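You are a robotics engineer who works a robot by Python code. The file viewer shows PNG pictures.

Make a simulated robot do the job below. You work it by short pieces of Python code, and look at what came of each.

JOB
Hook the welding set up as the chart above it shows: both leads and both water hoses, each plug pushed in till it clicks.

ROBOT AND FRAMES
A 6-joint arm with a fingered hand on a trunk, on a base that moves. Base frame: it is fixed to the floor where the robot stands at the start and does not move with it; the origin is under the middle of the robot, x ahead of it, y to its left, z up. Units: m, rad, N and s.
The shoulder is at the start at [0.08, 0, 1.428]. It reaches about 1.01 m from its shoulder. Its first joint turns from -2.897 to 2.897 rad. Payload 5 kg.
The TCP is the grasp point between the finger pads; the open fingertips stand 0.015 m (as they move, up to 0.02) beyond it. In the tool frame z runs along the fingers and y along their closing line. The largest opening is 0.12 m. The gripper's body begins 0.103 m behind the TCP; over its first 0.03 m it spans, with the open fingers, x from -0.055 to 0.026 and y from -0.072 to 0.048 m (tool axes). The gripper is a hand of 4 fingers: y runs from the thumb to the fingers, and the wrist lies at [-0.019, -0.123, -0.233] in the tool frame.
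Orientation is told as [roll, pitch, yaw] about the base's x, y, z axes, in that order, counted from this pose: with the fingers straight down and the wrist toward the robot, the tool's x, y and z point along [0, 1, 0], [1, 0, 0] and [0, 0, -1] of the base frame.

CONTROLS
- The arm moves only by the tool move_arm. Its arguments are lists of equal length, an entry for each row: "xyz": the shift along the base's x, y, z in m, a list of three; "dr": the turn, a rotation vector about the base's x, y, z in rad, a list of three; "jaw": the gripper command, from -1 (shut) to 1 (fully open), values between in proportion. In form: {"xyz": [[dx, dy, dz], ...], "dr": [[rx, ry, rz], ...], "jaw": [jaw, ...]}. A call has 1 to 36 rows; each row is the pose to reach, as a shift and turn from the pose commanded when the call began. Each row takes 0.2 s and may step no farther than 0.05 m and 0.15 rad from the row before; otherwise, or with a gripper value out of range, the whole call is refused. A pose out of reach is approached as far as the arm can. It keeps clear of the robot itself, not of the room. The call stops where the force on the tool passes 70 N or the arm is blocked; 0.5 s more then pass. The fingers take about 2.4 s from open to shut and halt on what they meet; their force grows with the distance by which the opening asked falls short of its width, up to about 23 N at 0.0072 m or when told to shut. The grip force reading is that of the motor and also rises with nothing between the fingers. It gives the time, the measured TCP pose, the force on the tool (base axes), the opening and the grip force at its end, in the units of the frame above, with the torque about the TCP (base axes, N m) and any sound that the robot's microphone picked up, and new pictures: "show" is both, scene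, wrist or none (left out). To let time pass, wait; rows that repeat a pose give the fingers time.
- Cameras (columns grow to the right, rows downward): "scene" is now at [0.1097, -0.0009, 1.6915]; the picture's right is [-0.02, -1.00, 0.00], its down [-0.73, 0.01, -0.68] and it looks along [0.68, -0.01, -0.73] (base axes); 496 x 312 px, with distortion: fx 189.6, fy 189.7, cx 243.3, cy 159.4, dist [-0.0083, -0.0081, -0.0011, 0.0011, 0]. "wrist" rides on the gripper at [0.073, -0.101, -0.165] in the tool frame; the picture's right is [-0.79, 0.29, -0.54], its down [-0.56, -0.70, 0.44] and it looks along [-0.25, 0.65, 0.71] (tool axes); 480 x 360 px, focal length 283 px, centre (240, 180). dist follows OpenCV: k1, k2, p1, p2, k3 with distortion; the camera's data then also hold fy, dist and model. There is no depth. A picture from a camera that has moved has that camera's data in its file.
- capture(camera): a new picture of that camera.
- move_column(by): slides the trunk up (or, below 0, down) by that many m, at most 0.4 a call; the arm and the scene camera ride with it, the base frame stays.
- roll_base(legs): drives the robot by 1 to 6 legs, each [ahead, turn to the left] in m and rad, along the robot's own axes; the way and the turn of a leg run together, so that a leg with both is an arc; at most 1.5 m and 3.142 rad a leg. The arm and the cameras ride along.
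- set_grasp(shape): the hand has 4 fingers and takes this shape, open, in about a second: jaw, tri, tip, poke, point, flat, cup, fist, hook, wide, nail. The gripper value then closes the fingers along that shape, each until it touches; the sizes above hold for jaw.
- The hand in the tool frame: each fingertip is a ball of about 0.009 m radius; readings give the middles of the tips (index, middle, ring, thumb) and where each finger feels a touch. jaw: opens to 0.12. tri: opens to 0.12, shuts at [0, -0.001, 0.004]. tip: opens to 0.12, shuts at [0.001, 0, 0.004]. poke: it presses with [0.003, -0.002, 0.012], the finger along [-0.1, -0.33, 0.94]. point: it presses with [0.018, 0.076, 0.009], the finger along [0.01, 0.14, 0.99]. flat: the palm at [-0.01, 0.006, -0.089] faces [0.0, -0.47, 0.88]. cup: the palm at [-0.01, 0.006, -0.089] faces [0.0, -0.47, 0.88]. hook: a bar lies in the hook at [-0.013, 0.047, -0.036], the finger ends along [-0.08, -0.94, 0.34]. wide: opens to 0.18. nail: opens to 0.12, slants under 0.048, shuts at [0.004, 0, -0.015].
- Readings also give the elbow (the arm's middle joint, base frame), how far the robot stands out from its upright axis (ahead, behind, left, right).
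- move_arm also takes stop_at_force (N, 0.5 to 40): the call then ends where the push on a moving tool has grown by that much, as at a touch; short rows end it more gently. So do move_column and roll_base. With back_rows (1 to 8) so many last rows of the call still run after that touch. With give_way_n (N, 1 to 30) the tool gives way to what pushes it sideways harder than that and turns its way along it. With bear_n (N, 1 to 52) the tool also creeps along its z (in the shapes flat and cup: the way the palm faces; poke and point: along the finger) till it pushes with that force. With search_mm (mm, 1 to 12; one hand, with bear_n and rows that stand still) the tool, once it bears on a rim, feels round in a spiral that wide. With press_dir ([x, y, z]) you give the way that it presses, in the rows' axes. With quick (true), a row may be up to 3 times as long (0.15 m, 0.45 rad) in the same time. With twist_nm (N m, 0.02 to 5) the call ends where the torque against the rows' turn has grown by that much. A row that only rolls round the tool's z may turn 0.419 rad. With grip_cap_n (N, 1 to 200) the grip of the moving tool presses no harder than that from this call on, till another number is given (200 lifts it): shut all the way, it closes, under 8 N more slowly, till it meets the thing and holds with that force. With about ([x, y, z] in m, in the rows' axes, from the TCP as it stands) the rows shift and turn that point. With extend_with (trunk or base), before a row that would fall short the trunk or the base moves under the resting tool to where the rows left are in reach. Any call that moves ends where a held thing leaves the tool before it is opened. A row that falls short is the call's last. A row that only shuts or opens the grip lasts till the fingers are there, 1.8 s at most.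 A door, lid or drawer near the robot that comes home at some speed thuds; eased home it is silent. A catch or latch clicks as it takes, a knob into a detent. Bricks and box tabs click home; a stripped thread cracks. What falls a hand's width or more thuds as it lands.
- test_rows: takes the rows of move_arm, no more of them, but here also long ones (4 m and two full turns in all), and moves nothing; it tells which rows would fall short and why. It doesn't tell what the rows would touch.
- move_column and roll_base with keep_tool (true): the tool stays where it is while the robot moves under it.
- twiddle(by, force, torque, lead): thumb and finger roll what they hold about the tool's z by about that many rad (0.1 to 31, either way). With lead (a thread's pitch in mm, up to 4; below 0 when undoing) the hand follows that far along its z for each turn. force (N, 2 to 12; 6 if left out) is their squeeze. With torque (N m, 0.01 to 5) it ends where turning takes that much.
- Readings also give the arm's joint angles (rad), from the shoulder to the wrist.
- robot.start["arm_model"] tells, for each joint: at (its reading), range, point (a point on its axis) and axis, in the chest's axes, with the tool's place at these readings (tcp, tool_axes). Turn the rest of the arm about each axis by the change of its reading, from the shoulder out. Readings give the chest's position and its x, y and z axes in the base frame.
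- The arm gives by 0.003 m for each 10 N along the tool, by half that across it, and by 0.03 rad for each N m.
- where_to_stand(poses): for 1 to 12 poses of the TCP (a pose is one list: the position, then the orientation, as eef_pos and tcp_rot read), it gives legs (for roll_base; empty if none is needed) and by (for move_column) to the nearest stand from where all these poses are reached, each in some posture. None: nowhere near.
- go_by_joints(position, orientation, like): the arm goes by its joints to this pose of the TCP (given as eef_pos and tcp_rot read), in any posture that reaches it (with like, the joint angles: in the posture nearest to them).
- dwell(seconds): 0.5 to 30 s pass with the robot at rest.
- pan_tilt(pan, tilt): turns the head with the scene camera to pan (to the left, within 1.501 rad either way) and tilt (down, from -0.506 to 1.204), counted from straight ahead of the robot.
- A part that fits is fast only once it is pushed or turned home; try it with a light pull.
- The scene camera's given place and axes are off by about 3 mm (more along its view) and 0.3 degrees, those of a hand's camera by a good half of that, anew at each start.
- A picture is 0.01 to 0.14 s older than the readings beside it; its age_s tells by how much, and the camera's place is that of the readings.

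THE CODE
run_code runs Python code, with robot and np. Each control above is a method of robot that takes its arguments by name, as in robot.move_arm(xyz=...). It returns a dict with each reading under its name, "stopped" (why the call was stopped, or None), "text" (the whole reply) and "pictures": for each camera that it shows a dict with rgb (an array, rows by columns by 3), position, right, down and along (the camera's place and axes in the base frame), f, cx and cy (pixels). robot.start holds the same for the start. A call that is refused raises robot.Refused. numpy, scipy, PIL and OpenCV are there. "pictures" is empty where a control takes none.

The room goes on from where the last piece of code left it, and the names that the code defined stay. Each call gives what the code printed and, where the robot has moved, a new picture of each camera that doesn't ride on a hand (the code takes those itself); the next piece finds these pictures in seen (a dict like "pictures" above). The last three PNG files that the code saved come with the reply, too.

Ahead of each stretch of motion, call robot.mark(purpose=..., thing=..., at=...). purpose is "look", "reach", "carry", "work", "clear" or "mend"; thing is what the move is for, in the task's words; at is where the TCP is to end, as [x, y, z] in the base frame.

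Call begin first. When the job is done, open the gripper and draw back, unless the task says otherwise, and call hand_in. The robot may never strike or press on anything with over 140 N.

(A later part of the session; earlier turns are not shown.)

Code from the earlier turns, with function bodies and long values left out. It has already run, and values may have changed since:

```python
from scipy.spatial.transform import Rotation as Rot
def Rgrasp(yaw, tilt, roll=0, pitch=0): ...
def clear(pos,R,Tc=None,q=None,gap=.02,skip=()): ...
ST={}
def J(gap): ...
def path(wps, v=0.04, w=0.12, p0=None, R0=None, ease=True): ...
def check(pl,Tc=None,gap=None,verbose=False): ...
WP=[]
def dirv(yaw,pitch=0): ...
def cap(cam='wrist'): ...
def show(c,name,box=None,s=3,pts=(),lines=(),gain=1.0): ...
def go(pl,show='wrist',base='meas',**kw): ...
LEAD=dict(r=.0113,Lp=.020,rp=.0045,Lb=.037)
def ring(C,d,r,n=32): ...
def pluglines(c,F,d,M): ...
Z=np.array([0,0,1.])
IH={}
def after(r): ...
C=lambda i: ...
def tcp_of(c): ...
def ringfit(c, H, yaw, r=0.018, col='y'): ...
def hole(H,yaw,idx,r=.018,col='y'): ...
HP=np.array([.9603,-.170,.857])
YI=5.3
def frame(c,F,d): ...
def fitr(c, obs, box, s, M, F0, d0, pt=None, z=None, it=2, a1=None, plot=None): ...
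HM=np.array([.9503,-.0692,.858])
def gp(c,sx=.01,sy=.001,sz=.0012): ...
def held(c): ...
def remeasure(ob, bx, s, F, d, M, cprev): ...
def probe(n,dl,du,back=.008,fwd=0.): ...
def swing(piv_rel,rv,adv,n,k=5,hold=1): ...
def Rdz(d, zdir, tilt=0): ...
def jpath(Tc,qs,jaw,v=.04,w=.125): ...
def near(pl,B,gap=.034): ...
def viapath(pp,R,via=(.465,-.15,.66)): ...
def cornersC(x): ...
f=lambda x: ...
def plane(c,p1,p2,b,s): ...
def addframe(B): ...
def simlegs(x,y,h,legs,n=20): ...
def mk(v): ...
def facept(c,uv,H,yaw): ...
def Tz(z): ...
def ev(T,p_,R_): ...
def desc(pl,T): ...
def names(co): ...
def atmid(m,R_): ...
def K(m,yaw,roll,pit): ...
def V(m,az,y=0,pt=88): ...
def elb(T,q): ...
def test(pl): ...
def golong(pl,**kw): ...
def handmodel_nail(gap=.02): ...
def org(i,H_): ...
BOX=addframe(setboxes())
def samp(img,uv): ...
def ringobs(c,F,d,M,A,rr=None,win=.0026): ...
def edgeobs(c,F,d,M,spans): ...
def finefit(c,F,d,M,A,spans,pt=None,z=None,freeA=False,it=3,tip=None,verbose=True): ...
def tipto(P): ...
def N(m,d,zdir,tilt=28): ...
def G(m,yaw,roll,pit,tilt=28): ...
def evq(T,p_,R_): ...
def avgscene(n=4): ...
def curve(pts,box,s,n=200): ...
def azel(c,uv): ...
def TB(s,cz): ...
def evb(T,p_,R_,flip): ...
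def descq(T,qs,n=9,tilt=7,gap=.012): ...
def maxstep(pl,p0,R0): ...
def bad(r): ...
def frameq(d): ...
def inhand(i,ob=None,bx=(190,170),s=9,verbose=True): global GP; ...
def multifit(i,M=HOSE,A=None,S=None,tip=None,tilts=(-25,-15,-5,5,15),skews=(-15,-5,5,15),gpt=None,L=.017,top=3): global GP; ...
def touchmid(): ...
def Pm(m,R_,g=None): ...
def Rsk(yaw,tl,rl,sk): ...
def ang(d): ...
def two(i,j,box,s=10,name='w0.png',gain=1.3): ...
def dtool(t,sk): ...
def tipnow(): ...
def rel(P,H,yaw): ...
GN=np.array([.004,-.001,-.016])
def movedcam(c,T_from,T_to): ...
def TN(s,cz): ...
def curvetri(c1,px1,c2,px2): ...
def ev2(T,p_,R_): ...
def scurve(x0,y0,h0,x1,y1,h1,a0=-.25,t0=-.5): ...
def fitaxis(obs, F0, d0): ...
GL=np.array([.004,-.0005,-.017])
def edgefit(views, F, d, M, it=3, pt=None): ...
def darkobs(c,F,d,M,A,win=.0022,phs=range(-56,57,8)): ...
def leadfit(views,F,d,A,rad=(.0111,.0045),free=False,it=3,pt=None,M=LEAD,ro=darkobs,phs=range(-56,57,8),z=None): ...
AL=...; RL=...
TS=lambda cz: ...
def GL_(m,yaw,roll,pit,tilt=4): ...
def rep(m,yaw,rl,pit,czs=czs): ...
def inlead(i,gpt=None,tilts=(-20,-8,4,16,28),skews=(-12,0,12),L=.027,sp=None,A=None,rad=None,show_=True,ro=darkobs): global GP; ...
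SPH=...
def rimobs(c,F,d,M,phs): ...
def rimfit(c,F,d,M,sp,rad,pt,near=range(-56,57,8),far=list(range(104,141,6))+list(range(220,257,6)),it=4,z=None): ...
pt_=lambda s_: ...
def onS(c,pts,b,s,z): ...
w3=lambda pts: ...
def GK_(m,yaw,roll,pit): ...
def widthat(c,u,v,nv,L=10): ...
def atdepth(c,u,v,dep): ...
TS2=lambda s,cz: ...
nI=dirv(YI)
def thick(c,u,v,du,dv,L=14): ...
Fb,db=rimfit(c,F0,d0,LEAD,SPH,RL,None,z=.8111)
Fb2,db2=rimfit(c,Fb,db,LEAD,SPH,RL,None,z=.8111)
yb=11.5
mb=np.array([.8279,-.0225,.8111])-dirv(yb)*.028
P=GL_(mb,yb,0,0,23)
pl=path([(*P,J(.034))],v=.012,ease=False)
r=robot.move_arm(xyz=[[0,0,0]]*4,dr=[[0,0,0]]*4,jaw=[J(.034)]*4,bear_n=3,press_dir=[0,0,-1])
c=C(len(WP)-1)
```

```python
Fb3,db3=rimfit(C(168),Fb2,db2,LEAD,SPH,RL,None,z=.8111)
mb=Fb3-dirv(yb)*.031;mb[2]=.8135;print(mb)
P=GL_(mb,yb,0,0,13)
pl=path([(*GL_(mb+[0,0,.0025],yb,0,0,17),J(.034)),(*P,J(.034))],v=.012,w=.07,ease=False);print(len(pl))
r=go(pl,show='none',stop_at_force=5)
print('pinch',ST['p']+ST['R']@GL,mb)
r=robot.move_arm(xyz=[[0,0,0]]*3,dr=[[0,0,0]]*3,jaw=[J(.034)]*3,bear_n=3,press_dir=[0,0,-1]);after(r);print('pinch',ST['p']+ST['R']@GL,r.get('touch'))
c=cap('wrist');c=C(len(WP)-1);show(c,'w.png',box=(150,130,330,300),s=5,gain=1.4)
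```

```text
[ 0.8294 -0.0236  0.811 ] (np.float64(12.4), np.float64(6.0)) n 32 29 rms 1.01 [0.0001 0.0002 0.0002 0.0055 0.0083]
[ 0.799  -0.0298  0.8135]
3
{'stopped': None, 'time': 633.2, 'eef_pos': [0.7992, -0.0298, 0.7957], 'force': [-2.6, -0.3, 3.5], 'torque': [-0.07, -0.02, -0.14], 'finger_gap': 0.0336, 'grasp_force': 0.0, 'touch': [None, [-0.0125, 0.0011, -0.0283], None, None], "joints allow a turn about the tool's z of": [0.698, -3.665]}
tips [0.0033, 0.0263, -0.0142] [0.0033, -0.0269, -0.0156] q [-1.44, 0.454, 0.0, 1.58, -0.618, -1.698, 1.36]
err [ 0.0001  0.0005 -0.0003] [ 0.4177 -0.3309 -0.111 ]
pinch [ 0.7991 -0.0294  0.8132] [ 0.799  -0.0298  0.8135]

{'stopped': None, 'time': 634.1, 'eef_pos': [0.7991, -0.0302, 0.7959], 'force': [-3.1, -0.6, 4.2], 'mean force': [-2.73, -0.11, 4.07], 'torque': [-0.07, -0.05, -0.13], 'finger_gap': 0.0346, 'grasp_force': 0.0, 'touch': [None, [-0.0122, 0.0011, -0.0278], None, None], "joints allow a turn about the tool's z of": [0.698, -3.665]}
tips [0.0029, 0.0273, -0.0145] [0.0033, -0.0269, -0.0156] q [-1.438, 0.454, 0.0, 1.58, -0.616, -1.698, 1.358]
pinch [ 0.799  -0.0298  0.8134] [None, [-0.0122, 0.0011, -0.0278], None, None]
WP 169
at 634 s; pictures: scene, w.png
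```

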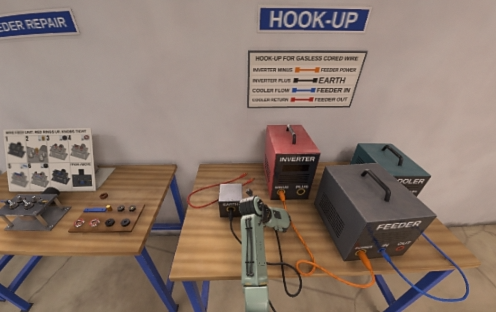

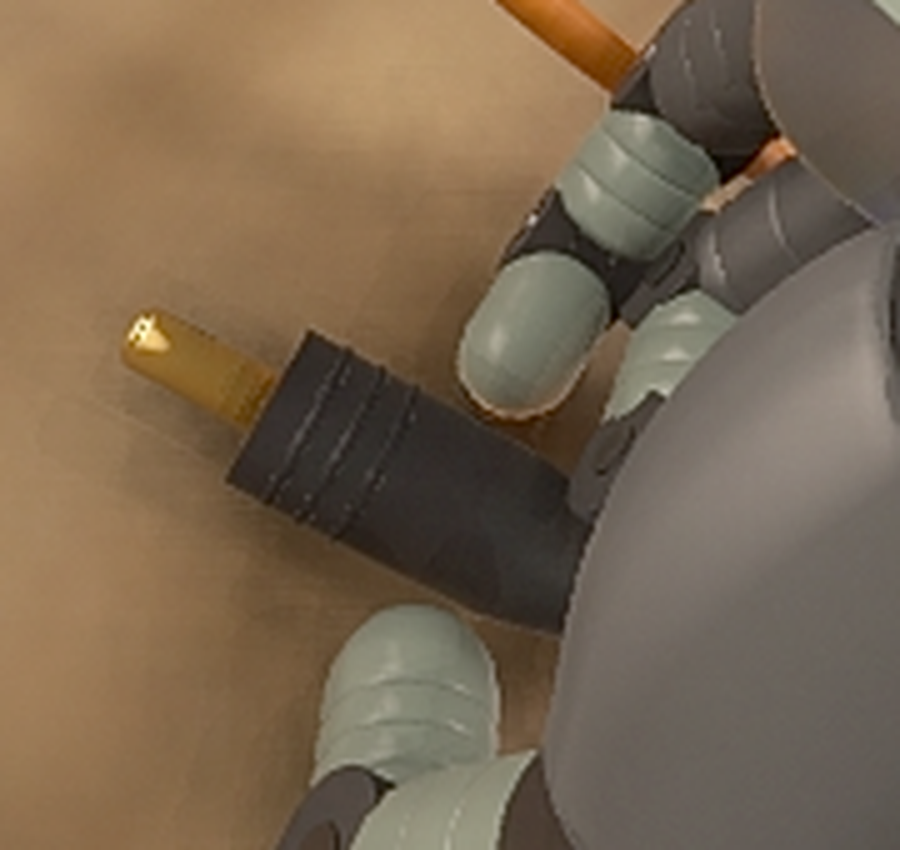

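```python
r=robot.move_arm(xyz=[[0,0,0]]*2,dr=[[0,0,0]]*2,jaw=[-1,-1],bear_n=2,press_dir=[0,0,-1],grip_cap_n=200);after(r);ST['jaw']=-1
print(r.get('touch'))
if .017<r['finger_gap']<.024:
    m0=ST['p']+ST['R']@GL
    robot.mark(purpose='carry',thing='black lead plug to INVERTER PLUS',at=list(map(float,GL_(HP-nI*.032,YI,-38,0,14)[0])))
    pl=path([(*GL_(m0+[0,0,.03],yb,0,0,13),-1),(*GL_(m0+[0.01,-.02,.075],9,-12,0,13),-1)],v=.018,w=.08);check(pl,gap=.022)
    r=go(pl,show='none');c=cap('wrist');c,F,d=inlead(len(WP)-1,touchmid())
```

```text
{'stopped': None, 'time': 635.6, 'eef_pos': [0.7997, -0.0302, 0.7959], 'force': [-1.4, -0.6, 0.7], 'mean force': [-1.66, -0.9, 0.94], 'torque': [-0.04, -0.05, -0.09], 'finger_gap': 0.0162, 'grasp_force': 22.8, 'touch': [[0.0047, 0.0102, -0.0149], None, None, [0.0019, -0.0135, -0.0168]], "joints allow a turn about the tool's z of": [0.698, -3.665]}
tips [0.0053, 0.0157, -0.0152] [0.0023, -0.0208, -0.0176] q [-1.438, 0.454, 0.0, 1.58, -0.616, -1.698, 1.356]
[[0.0047, 0.0102, -0.0149], None, None, [0.0019, -0.0135, -0.0168]]
at 636 s; pictures: scene
```

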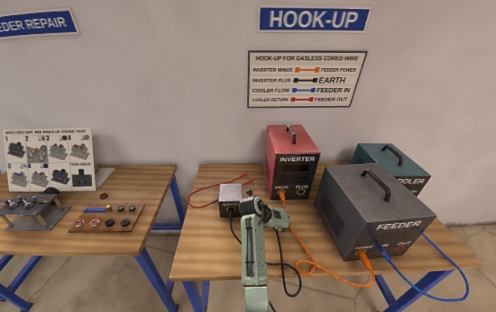

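```python
c=cap('wrist');c,F,d=inlead(len(WP)-1,touchmid())
```

```text
WP 170
1.24 [36, 45] [ 0.0338 -0.0028 -0.0083] tilt 13.1 skew 0.1
1.88 [29, 35] [ 0.0284 -0.0019 -0.0088] tilt 15.4 skew 1.0
2.16 [28, 34] [ 0.028  -0.0018 -0.008 ] tilt 15.9 skew -0.5
in hand F [ 0.0338 -0.0028 -0.0083] d [ 0.9739 -0.0014  0.227 ] tilt 13.1 skew 0.1
world [ 0.8292 -0.0224  0.8104] (np.float64(11.7), np.float64(0.2))
at 636 s; pictures: w0.png
```

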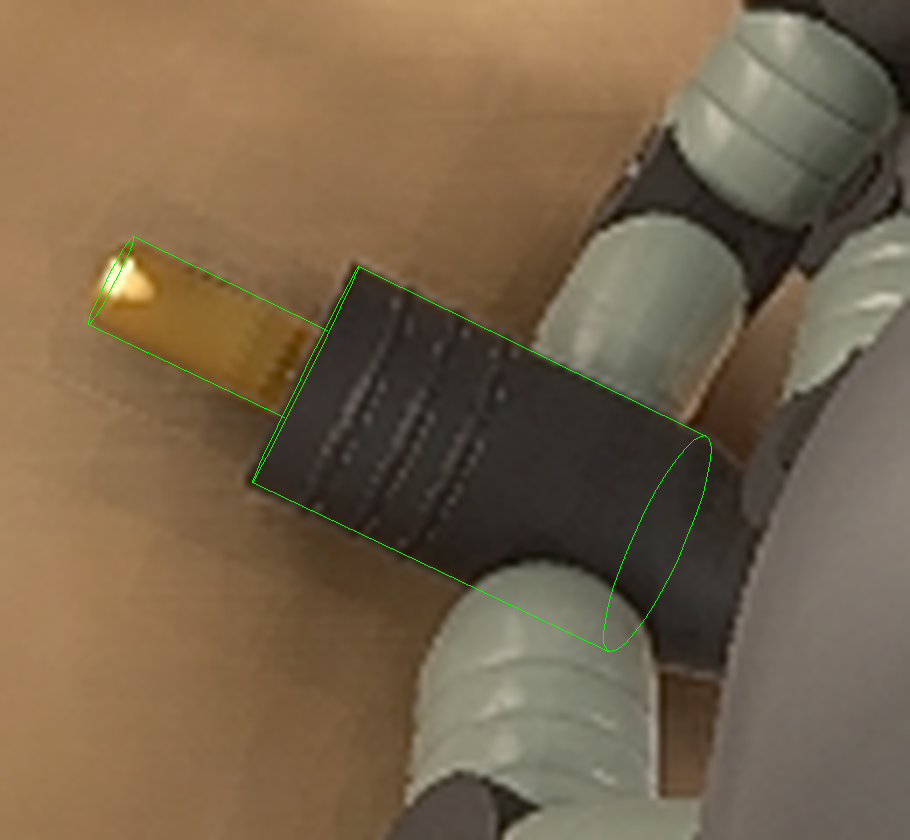

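```python
def mkbox(o,yaw,lo,hi): return dict(o=np.array([o[0],o[1],0.]),yaw=yaw,lo=np.array(lo),hi=np.array(hi),R=Rot.from_euler('z',yaw,degrees=True).as_matrix())
BOX['minus']=mkbox(HM,YI,[-.055,-.0105,.846],[0,.0105,.868])
oc=curvetri(C(167),[(176,119),(200,133),(230,149),(260,159)],C(166),[(177,276),(190,287),(205,297)]) if 0 else None
oc=curvetri(C(167),[(176,119),(200,133),(230,149),(260,159)],C(162),[(182,160),(200,165),(220,170),(240,173),(256,174)])
BOX['mcable']=mkbox(HM-nI*.055,YI+8,[-.1,-.004,.8],[0,.004,.855])
for rl in (-20,-25,-30,-35):
  for tl,dy in ((13,0),(13,6),(17,4),(20,0),(20,4)):
    P=GL_(HP-nI*.042,YI+dy,rl,0,tl);print(rl,tl,dy,clear(*P,gap=.022),clear(*P,gap=.034,skip=('inv',))[0],round(ev2(TS(1.25),*P),2))
```

```text
[ 0.887 -0.076  0.858] [0.0, 0.0]
[ 0.867 -0.081  0.852] [0.0, 0.0]
[ 0.842 -0.088  0.844] [0.0, 0.0]
[ 0.815 -0.09   0.849] [0.0, 0.0]
-20 13 0 [(-0.015, 'cam', 'inv'), (0.008, 'thumb', 'minus')] (0.008, 'thumb', 'minus') 0.63
-20 13 6 [(0.0, 'cam', 'inv'), (0.009, 'thumb', 'minus')] (0.009, 'thumb', 'minus') 0.7
-20 17 4 [(0.006, 'cam', 'inv'), (0.009, 'thumb', 'minus')] (0.009, 'thumb', 'minus') 0.72
-20 20 0 [(0.003, 'cam', 'inv'), (0.008, 'thumb', 'minus')] (0.008, 'thumb', 'minus') 0.71
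-20 20 4 [(0.009, 'thumb', 'minus'), (0.014, 'cam', 'inv')] (0.009, 'thumb', 'minus') 0.76
-25 13 0 [(-0.007, 'cam', 'inv'), (0.004, 'thumb', 'minus')] (0.004, 'thumb', 'minus') 0.6
-25 13 6 [(0.005, 'thumb', 'minus'), (0.006, 'cam', 'inv')] (0.005, 'thumb', 'minus') 0.73
-25 17 4 [(0.005, 'thumb', 'minus'), (0.011, 'cam', 'inv')] (0.005, 'thumb', 'minus') 0.75
-25 20 0 [(0.005, 'thumb', 'minus'), (0.008, 'cam', 'inv')] (0.005, 'thumb', 'minus') 0.73
-25 20 4 [(0.006, 'thumb', 'minus'), (0.016, 'thumb', 'mcable')] (0.006, 'thumb', 'minus') 0.79
-30 13 0 [(0.001, 'cam', 'inv'), (0.002, 'thumb', 'minus')] (0.002, 'thumb', 'minus') 0.55
-30 13 6 [(0.003, 'thumb', 'minus'), (0.012, 'thumb', 'mcable')] (0.003, 'thumb', 'minus') 0.7
-30 17 4 [(0.003, 'thumb', 'minus'), (0.012, 'thumb', 'mcable')] (0.003, 'thumb', 'minus') 0.73
-30 20 0 [(0.003, 'thumb', 'minus'), (0.012, 'thumb', 'mcable')] (0.003, 'thumb', 'minus') 0.69
-30 20 4 [(0.004, 'thumb', 'minus'), (0.012, 'thumb', 'mcable')] (0.004, 'thumb', 'minus') 0.77
-35 13 0 [(0.001, 'thumb', 'minus'), (0.009, 'cam', 'inv')] (0.001, 'thumb', 'minus') 0.49
-35 13 6 [(0.003, 'thumb', 'minus'), (0.01, 'thumb', 'mcable')] (0.003, 'thumb', 'minus') 0.65
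-35 17 4 [(0.003, 'thumb', 'minus'), (0.01, 'thumb', 'mcable')] (0.003, 'thumb', 'minus') 0.68
-35 20 0 [(0.001, 'thumb', 'minus'), (0.009, 'thumb', 'mcable')] (0.001, 'thumb', 'minus') 0.64
-35 20 4 [(0.003, 'thumb', 'minus'), (0.01, 'thumb', 'mcable')] (0.003, 'thumb', 'minus') 0.73
at 636 s; pictures: none, as the robot has not moved
```

```python
m0=ST['p']+ST['R']@GL;HPt=np.array([.9601,-.1698,.858])
mS=HPt-nI*.08
pl=path([(*GL_(m0+[0,0,.03],yb,0,0,13),-1),(*GL_((.81,-.06,.885),11,-6,0,14),-1),(*GL_((.845,-.13,.892),10,-14,0,17),-1),(*GL_(mS+[-.003,0,.012],YI+4,-21,0,19),-1),(*GL_(mS,YI+4,-22,0,19),-1)],v=.022,w=.08);check(pl,gap=.022)
if test(pl):
    robot.mark(purpose='carry',thing='black lead plug to INVERTER PLUS',at=list(map(float,GL_(HPt-nI*.032,YI+4,-22,0,19)[0])))
    r=go(pl,show='none');c=cap('wrist');c,F,d=inlead(len(WP)-1,touchmid());show(c,'w.png',s=2.5,gain=1.4)
```

```text
rows 13 joint margin 0.24 at 2 clear (0.002, 'knuck', 'mcable') at 0 max dq 0.08 end q [-1.29  0.57  0.    1.3  -0.92 -1.3   1.39]
every row is in reach
{'stopped': None, 'time': 638.8, 'eef_pos': [0.8831, -0.1839, 0.8401], 'force': [-1.0, 1.2, -1.2], 'torque': [-0.03, 0.01, -0.07], 'finger_gap': 0.0153, 'grasp_force': 23.0, 'touch': [[0.005, 0.0108, -0.015], None, None, [0.0017, -0.0129, -0.0159]], "joints allow a turn about the tool's z of": [1.222, -3.491]}
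tips [0.0038, 0.0151, -0.0151] [0.0024, -0.0188, -0.0172] q [-1.292, 0.571, 0.0, 1.302, -0.922, -1.295, 1.393]
err [-0.0002 -0.0001 -0.002 ] [-0.0634  0.0225  0.0717]
WP 171
1.25 [36, 45] [ 0.0333 -0.0018 -0.0064] tilt 14.7 skew -0.2
1.64 [33, 37] [ 0.0276 -0.0012 -0.0064] tilt 15.8 skew -1.8
1.87 [25, 37] [ 0.0267  0.0011 -0.0048] tilt 16.6 skew -4.0
in hand F [ 0.0333 -0.0018 -0.0064] d [0.9674 0.0042 0.2531] tilt 14.7 skew -0.2
world [ 0.9098 -0.1723  0.8551] (np.float64(10.7), np.float64(4.0))
at 639 s; pictures: scene, w0.png, w.png
```

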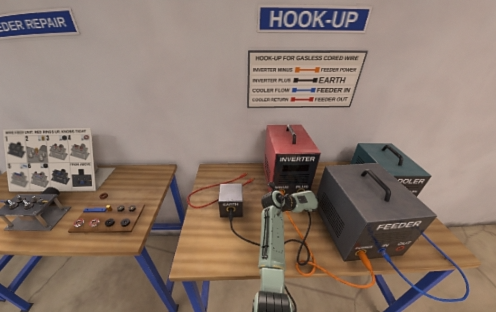

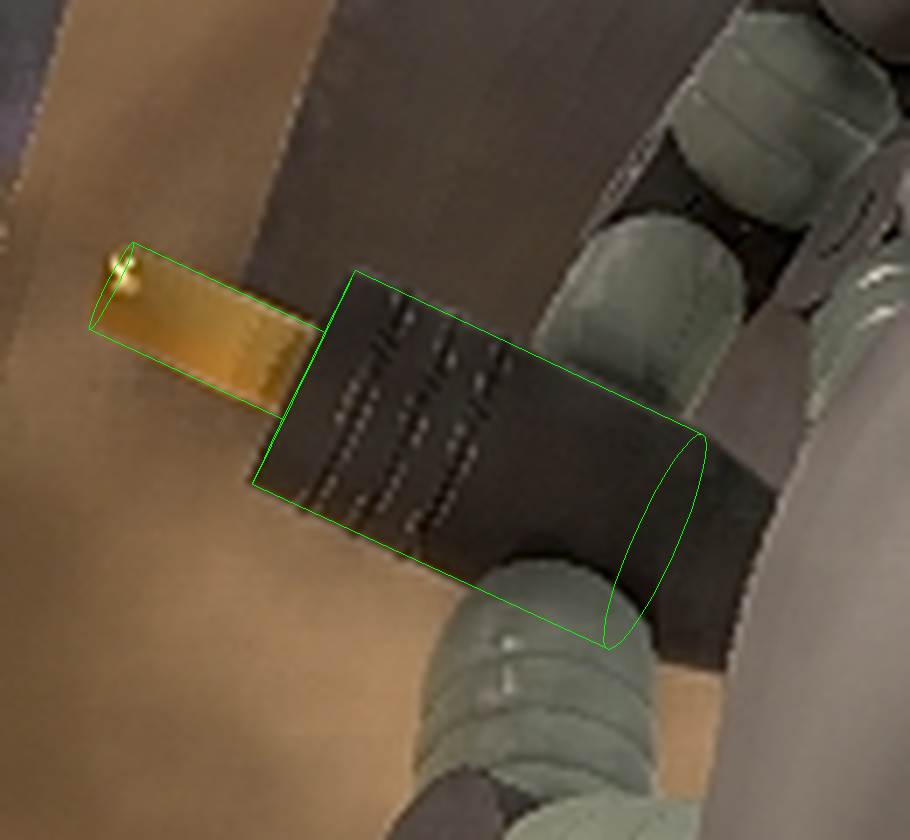

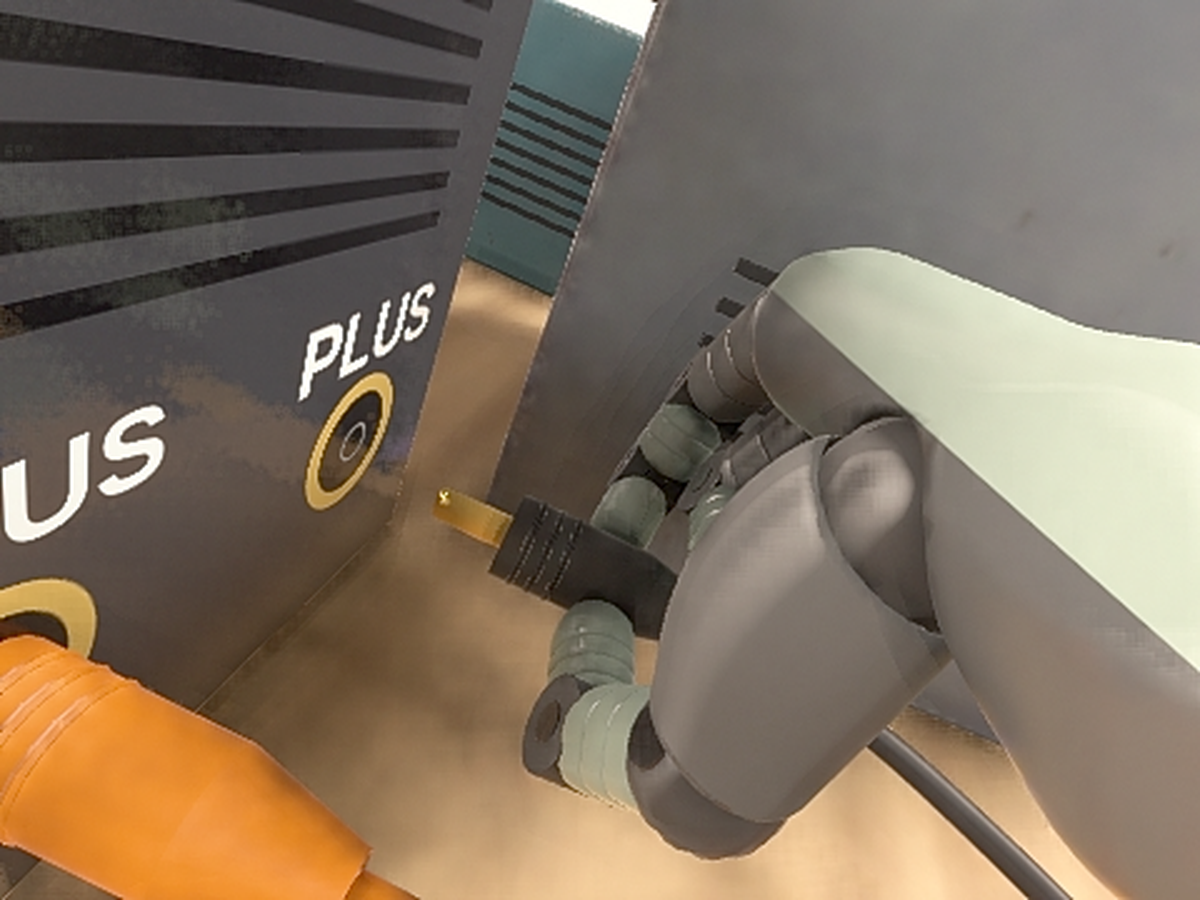

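```python
c=C(171);HPn=hole(HP,YI,[149,151,167,171],r=.0176)
print(ringfit(c,HPn,YI,.0176,'y'))
F2,d2=rimfit(c,F,d,LEAD,SPH,RL,gp(c))
p_,R_=tcp_of(c)
for F_,d_ in((F,d),(F2,d2)): print(R_.T@(F_+d_*.02-p_),rel(F_+d_*.02,HPn,YI))
c0=C(170);F0,d0=rimfit(c0,*( (lambda p,R:(p+R@IH['F'],R@IH['d']))(*tcp_of(c0))),LEAD,SPH,RL,gp(c0),z=.8111);p0,R0=tcp_of(c0);print(R0.T@(F0+d0*.02-p0))
show(c,'a.png',box=(110,140,240,250),s=8,gain=1.3,pts=[HPn,HP],lines=[ring(HPn,nI,.0176)]+pluglines(c,F2,d2,LEAD))
```

```text
149 [ 0.9601 -0.1678  0.8571] scale 1.015
  151 [ 0.9603 -0.1705  0.8565] scale 1.003
  167 [ 0.9603 -0.1704  0.8579] scale 1.002
  171 [ 0.9606 -0.1731  0.8574] scale 1.014
[ 0.9577 -0.1681  0.8598] [0.001, 0.0009, 0.0008, 0.001]
(array([140.4361, 175.8518]), array([ 0.9577, -0.1681,  0.861 ]), np.float64(0.9793569346304746))
[ 0.9109 -0.1736  0.854 ] (np.float64(10.8), np.float64(4.1)) n 33 28 rms 0.64 [0.0002 0.0009 0.0007 0.0052 0.0058]
[ 0.0527 -0.0018 -0.0013] [-0.0282  0.002  -0.0033]
[ 0.053  -0.0009  0.0003] [-0.0273  0.0008 -0.0043]
[ 0.8297 -0.022   0.811 ] (np.float64(11.3), np.float64(-0.4)) n 36 29 rms 0.65 [0.0001 0.0002 0.0002 0.0039 0.0064]
[ 0.054  -0.003  -0.0041]
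at 639 s; pictures: a.png
```

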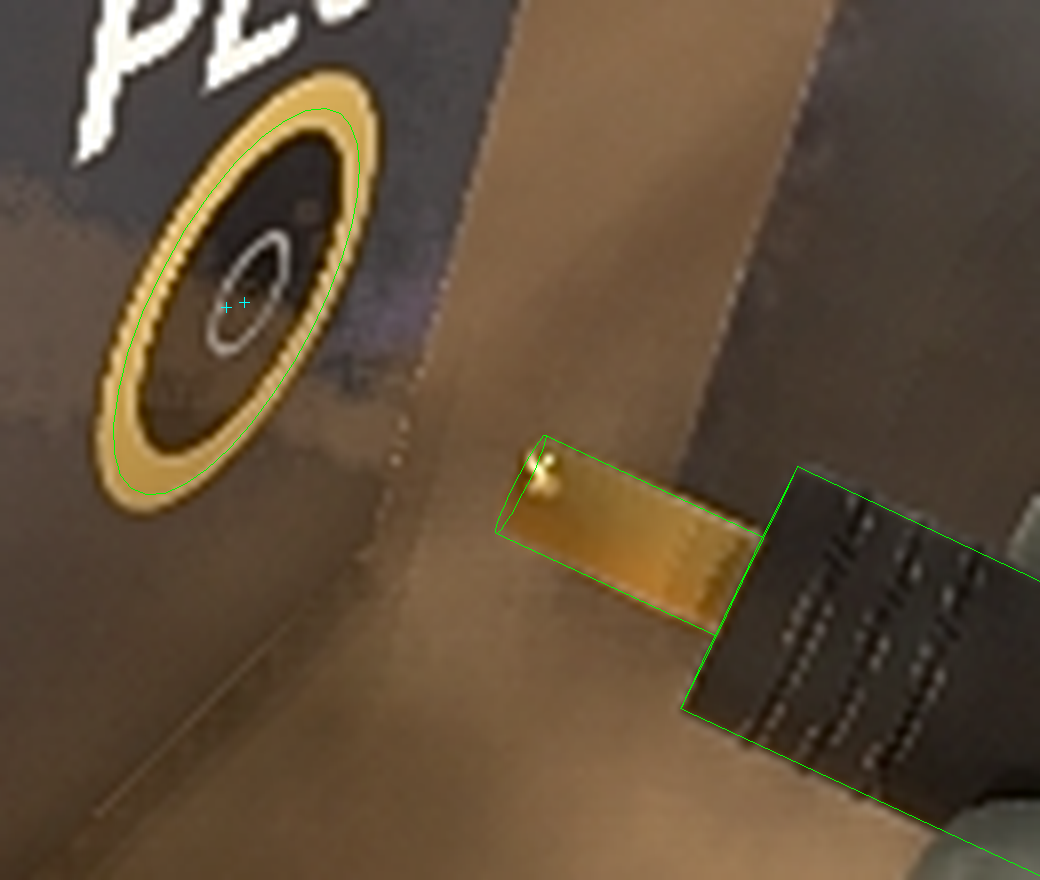

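```python
HPf=np.array([.9590,-.1703,.8592]);tipT=np.array([.053,-.0016,-.0014])
Rp=Rgrasp(YI+3,19,-22,0)
def attip(t,R=None): R=Rp if R is None else R;return np.array(t)-R@tipT,R
pl=path([(*attip(HPf-nI*.006),-1)],v=.009,ease=False);check(pl,gap=.022)
r=go(pl,show='none',base='cmd');c=cap('wrist');c=C(len(WP)-1);print('tip rel',rel(tipnow(),HPf,YI))
p_,R_=tcp_of(c);F2,d2=rimfit(c,p_+R_@IH['F'],R_@IH['d'],LEAD,SPH,RL,gp(c));print(R_.T@(F2+d2*.02-p_),rel(F2+d2*.02,HPf,YI))
print(ringfit(c,HPf,YI,.0176,'y'))
show(c,'a.png',box=(120,150,250,260),s=8,gain=1.3,pts=[HPf,tipnow()+nI*-rel(tipnow(),HPf,YI)[0]],lines=pluglines(c,F2,d2,LEAD))
```

```text
rows 3 joint margin 0.72 at 0 clear (0.016, 'thumb', 'mcable') at 0 max dq 0.04 end q [-1.29  0.64  0.    1.18 -0.94 -1.28  1.45]
{'stopped': None, 'time': 639.8, 'eef_pos': [0.9048, -0.187, 0.841], 'force': [0.4, -0.3, -0.7], 'torque': [-0.02, -0.01, -0.08], 'finger_gap': 0.0153, 'grasp_force': 23.0, 'touch': [[0.0052, 0.0098, -0.0141], None, None, [0.002, -0.0129, -0.0168]], "joints allow a turn about the tool's z of": [0.873, -3.142]}
tips [0.005, 0.0157, -0.0152] [0.0024, -0.0188, -0.0172] q [-1.293, 0.641, 0.0, 1.183, -0.942, -1.281, 1.445]
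err [-0.0003 -0.0006 -0.0016] [-0.0784  0.1287  0.0547]
WP 172
tip rel [-0.0063 -0.0005 -0.0017]
[ 0.9331 -0.1758  0.8545] (np.float64(10.4), np.float64(3.6)) n 33 29 rms 0.40 [0.0002 0.0008 0.0006 0.005  0.0057]
[ 0.0532 -0.0018 -0.0003] [-0.0065 -0.0013 -0.0034]
(array([164.0175, 194.0075]), array([ 0.9587, -0.1675,  0.8603]), np.float64(0.9720830289581267))
at 640 s; pictures: scene, a.png
```

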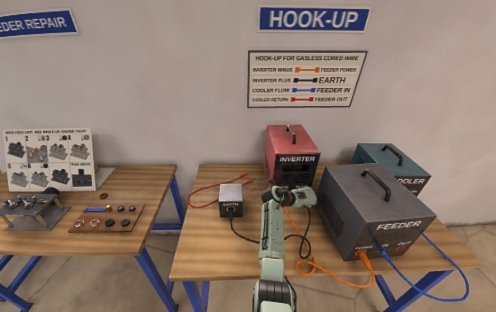

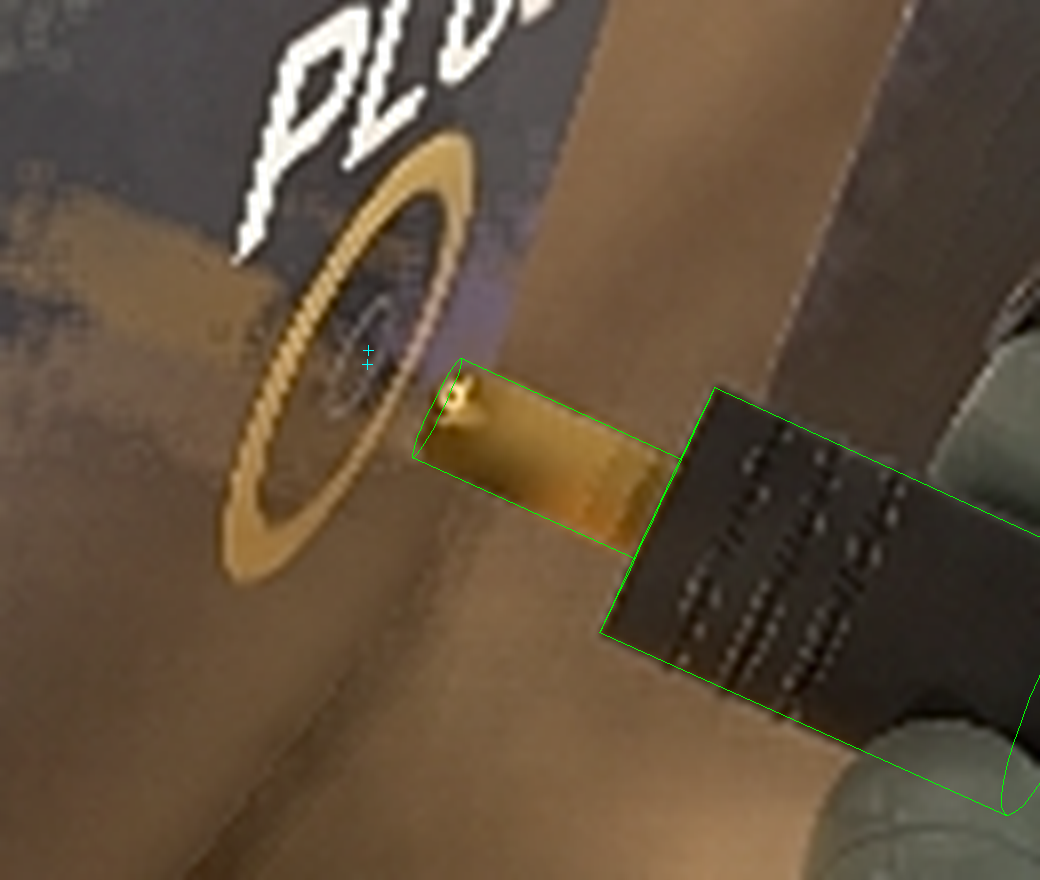

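```python
HPf=np.array([.9595,-.1703,.858]);lf=np.cross(Z,nI);cor=lf*.0008+Z*.0013
robot.mark(purpose='work',thing='black lead plug into INVERTER PLUS',at=list(map(float,ST['p']+nI*.026)))
p0=ST['cp']
pl=[(p0+cor+nI*a,Rp,-1) for a in (.002,.005,.008,.011,.014)]
r=go(pl,show='none',base='cmd',stop_at_force=7);print('tip rel',rel(tipnow(),HPf,YI),r.get('sound'))
c=cap('wrist');c=C(len(WP)-1);show(c,'a.png',box=(120,150,250,260),s=8,gain=1.3)
```

```text
{'stopped': None, 'time': 641.3, 'eef_pos': [0.9172, -0.1842, 0.8431], 'force': [-2.8, -1.0, -0.3], 'torque': [0.0, -0.04, -0.06], 'finger_gap': 0.0154, 'grasp_force': 23.2, 'touch': [[0.0053, 0.0102, -0.0153], None, None, [0.0018, -0.0121, -0.016]], "joints allow a turn about the tool's z of": [0.698, -2.967]}
tips [0.005, 0.0157, -0.0152] [0.0024, -0.0188, -0.0172] q [-1.297, 0.681, 0.0, 1.112, -0.951, -1.267, 1.473]
err [-0.0018  0.0001 -0.0008] [0.0427 0.0928 0.0189]
tip rel [0.0058 0.0011 0.0017] None
WP 173
at 641 s; pictures: scene, a.png
```

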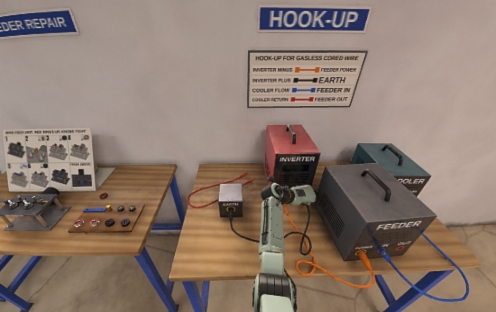

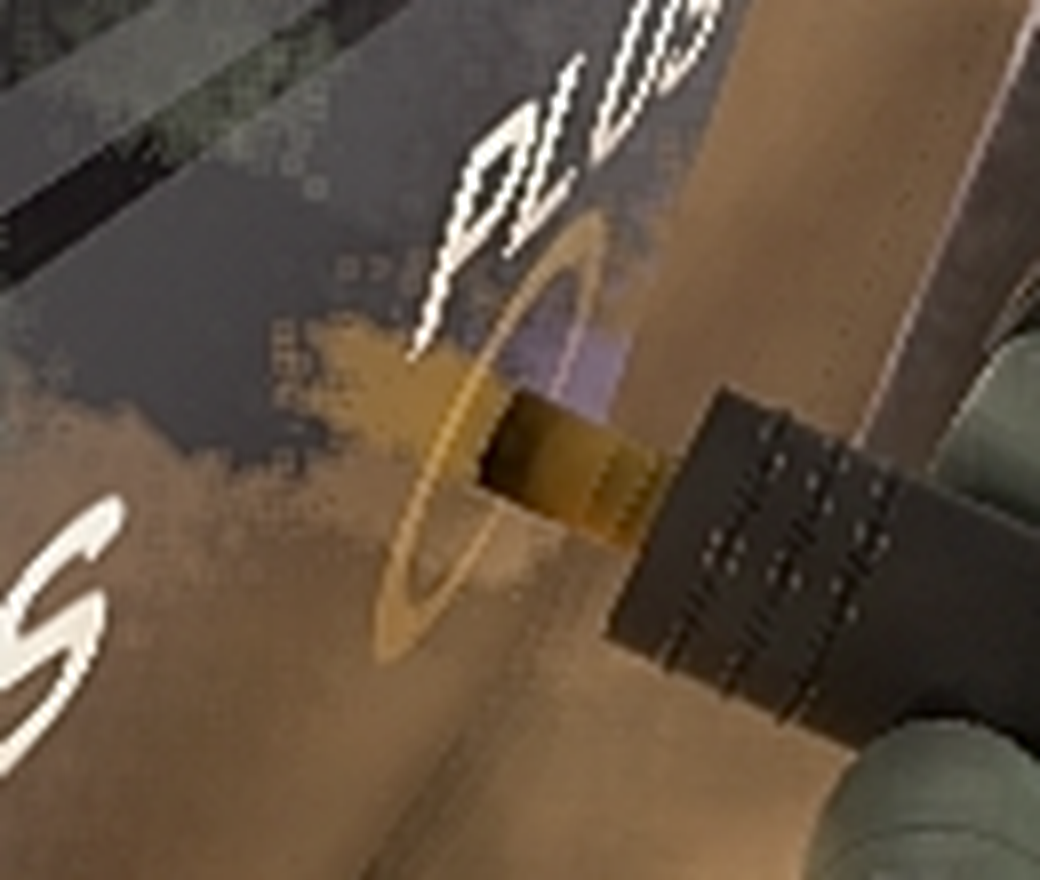

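```python
p0=ST['cp'];pl=[(p0+nI*a,Rp,-1) for a in (.003,.006,.009)];check(pl,gap=.022)
r=go(pl,show='none',base='cmd',stop_at_force=10);print('tip rel',rel(tipnow(),HPf,YI),r['text'][:300])
c=cap('wrist');c=C(len(WP)-1);show(c,'a.png',box=(120,150,250,260),s=8,gain=1.3)
p_,R_=tcp_of(c);F2,d2=rimfit(c,p_+R_@IH['F'],R_@IH['d'],LEAD,[a for a in SPH if np.all(np.array(a[1] if isinstance(a,(tuple,list)) else 1)>0)] if 0 else SPH,RL,gp(c));print(rel(F2,HPf,YI),rel(F2-d2*.061,HPf,YI));print(SPH)
```

```text
rows 3 joint margin 0.75 at 0 clear (0.003, 'cam', 'inv') at 2 max dq 0.02 end q [-1.3   0.71  0.    1.06 -0.96 -1.25  1.5 ]
{'stopped': "stopped in row 3: the force on the tool changed by as much as was asked; the commanded pose now lies on the row's line, as far along as the tool got", 'time': 642.5, 'eef_pos': [0.9199, -0.1853, 0.8437], 'force': [-4.8, -1.8, 0.4], 'torque': [0.03, -0.09, -0.08], 'finger_gap': 0.0154, 'grasp_force': 23.0, 'touch': [[0.0056, 0.0098, -0.0156], None, None, [0.0012, -0.0122, -0.0178]], "joints allow a turn about the tool's z of": [0.698, -2.967], 'stopped in row 3': "the force on the tool changed by as much as was asked; the commanded pose now lies on the row's line, as far along as the tool got"}
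tips [0.0035, 0.0155, -0.0153] [0.0024, -0.0188, -0.0172] q [-1.297, 0.688, 0.0, 1.098, -0.953, -1.262, 1.482]
err [-0.008  -0.0018 -0.0002] [-0.0477 -0.0814 -0.0886]
tip rel [ 0.0083 -0.0003  0.0024] time: 642.5
eef_pos: [0.9199, -0.1853, 0.8437]
tcp_rot: [0.333, -0.385, -1.428]
force: [-4.8, -1.8, 0.4]
torque: [0.03, -0.09, -0.08]
finger_gap: 0.0154
grasp_force: 23.0
shape: nail
fingertips: [[0.0035, 0.0155, -0.0153], [-0.0111, -0.0015, -0.0704], [-0.0333, -0.0052, -0.0767], [0.0024, -0.0188, -
WP 174
[ 0.9484 -0.1728  0.8568] (np.float64(10.8), np.float64(3.1)) n 32 29 rms 0.60 [0.0002 0.0008 0.0006 0.0052 0.0059]
[-0.0112 -0.0014 -0.0012] [-0.0719 -0.0072 -0.0045]
[(0, 0.001, 0.004, 0.0111), (1, 0.001, 0.004, 0.0111), (0, 0.033, 0.036, 0.0111), (1, 0.017, 0.02, 0.0111), (0, -0.016, -0.004, 0.0045), (1, -0.016, -0.004, 0.0045)]
at 642 s; pictures: scene, a.png
```

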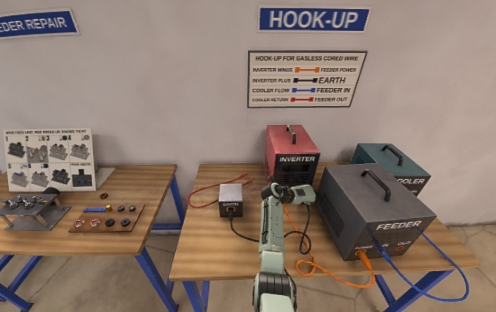

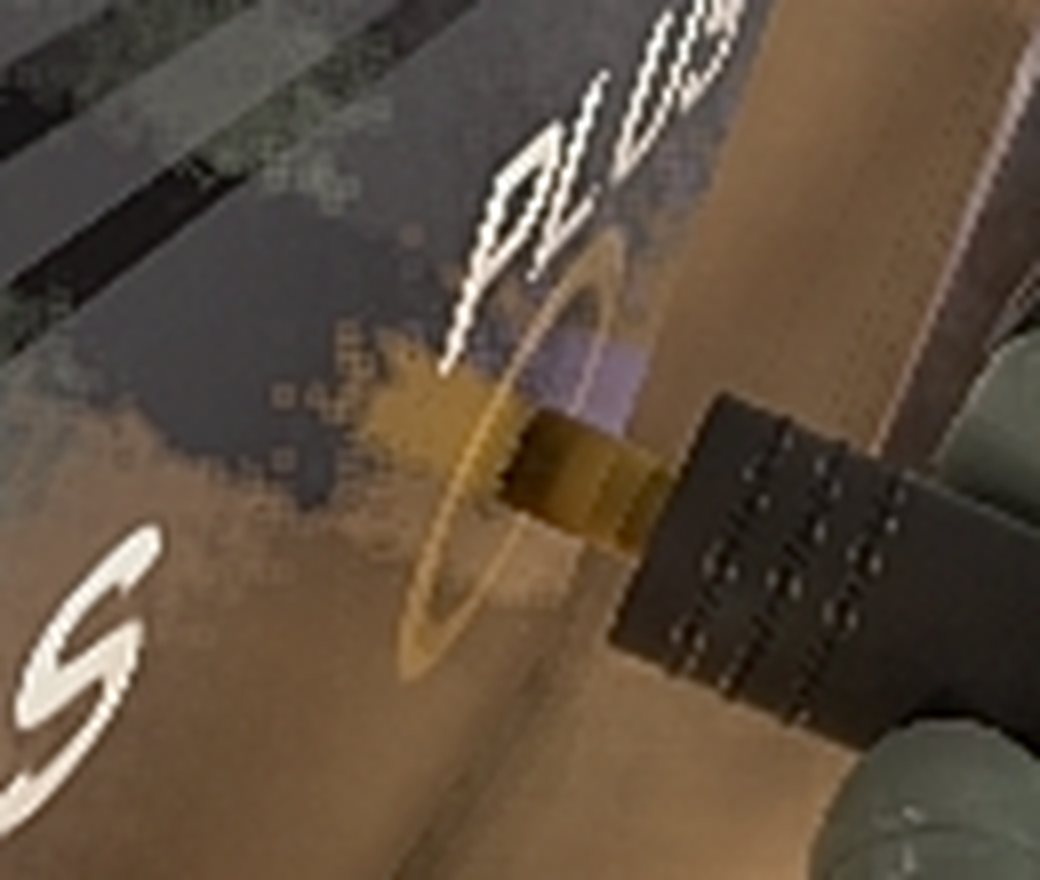

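```python
Rq=Rgrasp(YI+1,18,-20,0);mq=HPf-nI*.0795+lf*-.005+Z*-.004
p0=ST['p'].copy();R0=ST['R'].copy()
pl=[(p0-nI*.001,R0,J(.032))]*3+path([(*Pm(mq,Rq,GN),J(.030))],v=.014,w=.06,p0=p0-nI*.001,R0=R0)
pl=[(a,b,J(.032)) for a,b,_ in pl];check(pl,gap=.032)
r=go(pl,show='none');print(r.get('touch'))
c=cap('wrist');c=C(len(WP)-1);show(c,'a.png',box=(100,130,300,290),s=5,gain=1.3,pts=[ST['p']+ST['R']@GN])
F3,d3=rimfit(c,F2,d2,LEAD,[(0,.001,.004,.0111),(1,.001,.004,.0111),(0,.018,.036,.0111),(1,.018,.036,.0111),(0,-.008,-.003,.0045),(1,-.008,-.003,.0045)],RL,(HPf,np.eye(3)/.001));print(rel(F3,HPf,YI),rel(F3-d3*.067,HPf,YI),rel(ST['p']+ST['R']@GN,HPf,YI))
```

```text
rows 8 joint margin 0.66 at 7 clear (0.011, 'cam', 'inv') at 0 max dq 0.04 end q [-1.29  0.61  0.    1.24 -0.92 -1.35  1.43]
{'stopped': None, 'time': 644.3, 'eef_pos': [0.8842, -0.1869, 0.8379], 'force': [-0.1, 0.5, -0.6], 'torque': [-0.02, 0.03, 0.0], 'finger_gap': 0.0327, 'grasp_force': 0.0, "joints allow a turn about the tool's z of": [1.047, -3.316]}
tips [0.0025, 0.0258, -0.0138] [0.0033, -0.0267, -0.0161] q [-1.29, 0.609, 0.0, 1.248, -0.916, -1.342, 1.422]
err [ 0.0015  0.0021 -0.001 ] [-0.2249 -0.0169  0.3315]
None
WP 175
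[ 0.9487 -0.1726  0.8573] (np.float64(12.3), np.float64(11.8)) n 32 29 rms 1.46 [0.0003 0.0007 0.0005 0.0071 0.0089]
[-0.011  -0.0013 -0.0007] [-0.0761 -0.0093 -0.0145] [-0.0778 -0.003  -0.005 ]
at 644 s; pictures: scene, a.png
```

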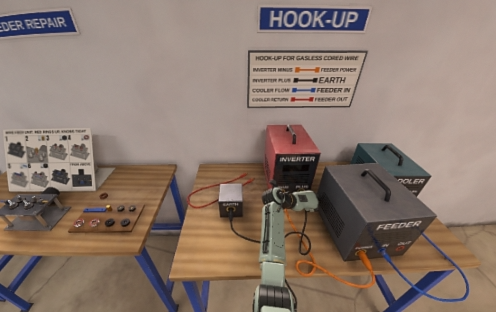

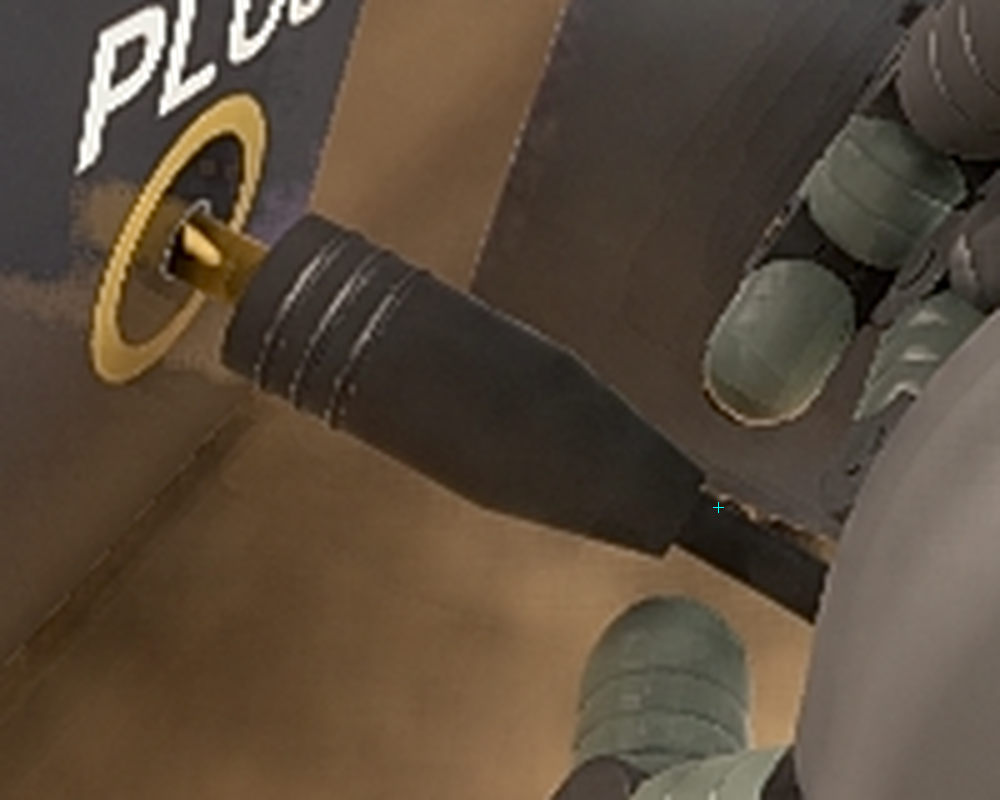

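```python
c=C(175);sp=[(0,.001,.004,.0111),(1,.001,.004,.0111),(0,.018,.036,.0111),(1,.018,.036,.0111),(0,-.008,-.003,.0045),(1,-.008,-.003,.0045)]
for a0 in ((10,4),(12,10),(6,8)):
    d_=Rot.from_euler('zy',[0,0]).apply(dirv(a0[0]))*np.cos(np.radians(a0[1]))+Z*np.sin(np.radians(a0[1]))
    F3,d3,_,_=leadfit([(c,sp,[((236.6,233.6),.061,1.)])],HPf-d_*.011,d_,AL,RL,pt=(HPf,np.eye(3)/.001),it=5);print(rel(F3,HPf,YI),rel(F3-d3*.067,HPf,YI))
print(ringfit(c,HPf,YI,.0176,'y'))
show(c,'a.png',box=(100,130,300,290),s=5,gain=1.3,pts=[F3-d3*.061],lines=pluglines(c,F3,d3,LEAD))
s_=avgscene();show(s_,'b.png',box=(270,180,330,240),s=14,gain=1.5,pts=[F3-d3*.061])
```

```text
[ 0.946  -0.1725  0.8573] [0.9989 0.0232 0.04  ] (np.float64(1.3), np.float64(2.3)) [0.0113 0.0045 0.0056 0.0105 0.0155] n [33] [45] rms 2.24 [0.0005 0.0008 0.0007 0.0065 0.0343]
[-0.0137 -0.0009 -0.0007] [-0.0805  0.0037 -0.0034]
[ 0.9463 -0.1724  0.8575] [0.995 0.059 0.08 ] (np.float64(3.4), np.float64(4.6)) [0.0112 0.0045 0.0055 0.0105 0.0155] n [32] [45] rms 1.87 [0.0004 0.0008 0.0006 0.0127 0.0238]
[-0.0134 -0.0009 -0.0005] [-0.0801  0.0014 -0.0059]
[ 0.9457 -0.1724  0.8573] [ 0.9999 -0.0061  0.0119] (np.float64(-0.4), np.float64(0.7)) [0.0112 0.0045 0.0056 0.0105 0.0155] n [34] [45] rms 2.28 [0.0007 0.001  0.0008 0.0179 0.035 ]
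[-0.0139 -0.0008 -0.0007] [-0.0806  0.0058 -0.0015]
(array([136.4713, 176.7534]), array([ 0.9596, -0.1719,  0.8588]), np.float64(1.001072293393273))
at 644 s; pictures: a.png, b.png
```

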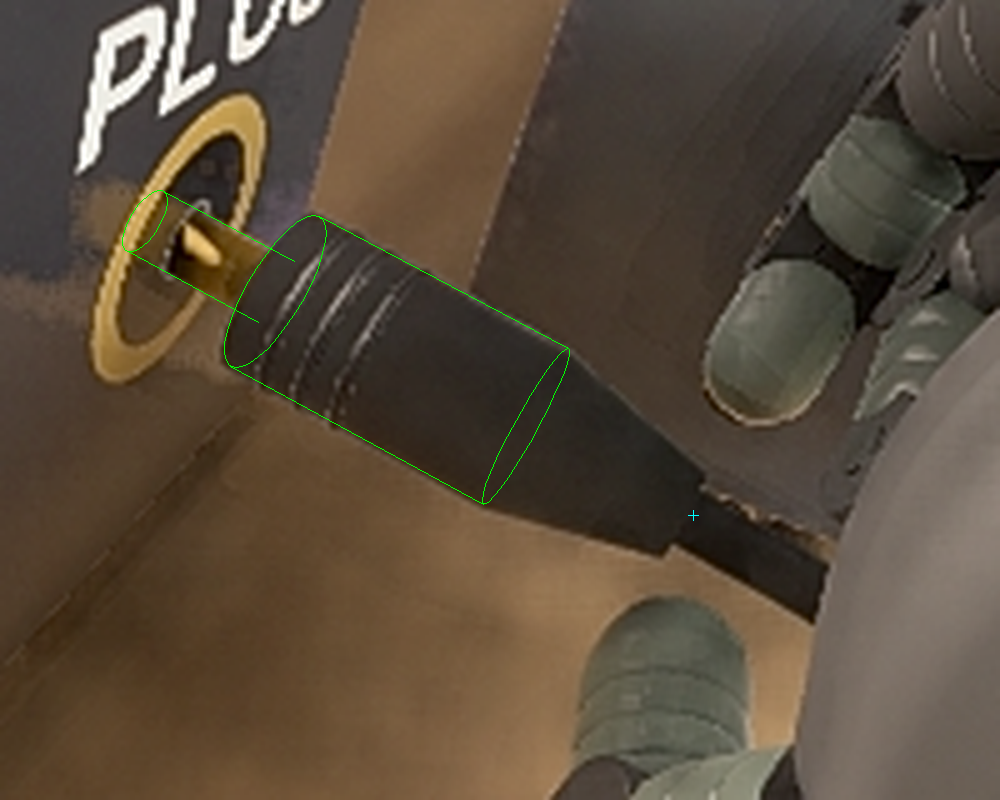

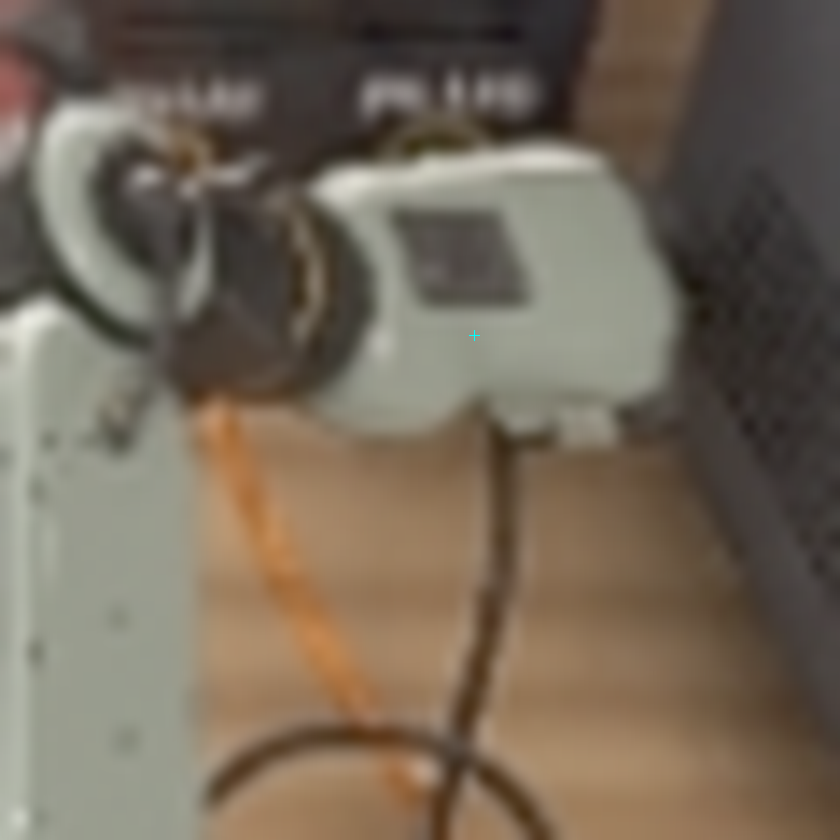

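```python
mq=HPf-nI*.0805+lf*.000+Z*-.007
dl=mq-(ST['p']+ST['R']@GN);print(dl)
r=robot.move_arm(xyz=[list(dl*.5),list(dl),list(dl),list(dl)],dr=[[0,0,0]]*4,jaw=[J(.026),J(.018),-1,-1]);after(r);ST['jaw']=-1
print(r.get('touch'),rel(ST['p']+ST['R']@GN,HPf,YI))
c=cap('wrist');c=C(len(WP)-1);show(c,'a.png',box=(100,130,300,290),s=5,gain=1.3,pts=[ST['p']+ST['R']@GN])
```

```text
[-0.003   0.0027 -0.002 ]

{'stopped': None, 'time': 646.6, 'eef_pos': [0.882, -0.1866, 0.8371], 'force': [-0.9, -0.4, -0.1], 'mean force': [-1.1, 0.28, 0.1], 'torque': [0.01, 0.01, -0.04], 'finger_gap': 0.0014, 'grasp_force': 16.8, 'touch': [[0.01, 0.0033, -0.0163], None, None, None], "joints allow a turn about the tool's z of": [1.047, -3.491]}
tips [0.0056, 0.0077, -0.0144] [0.0032, -0.0138, -0.0165] q [-1.292, 0.602, 0.0, 1.258, -0.918, -1.349, 1.422]
[[0.01, 0.0033, -0.0163], None, None, None] [-0.0799 -0.0025 -0.0058]
WP 176
at 647 s; pictures: scene, a.png
```

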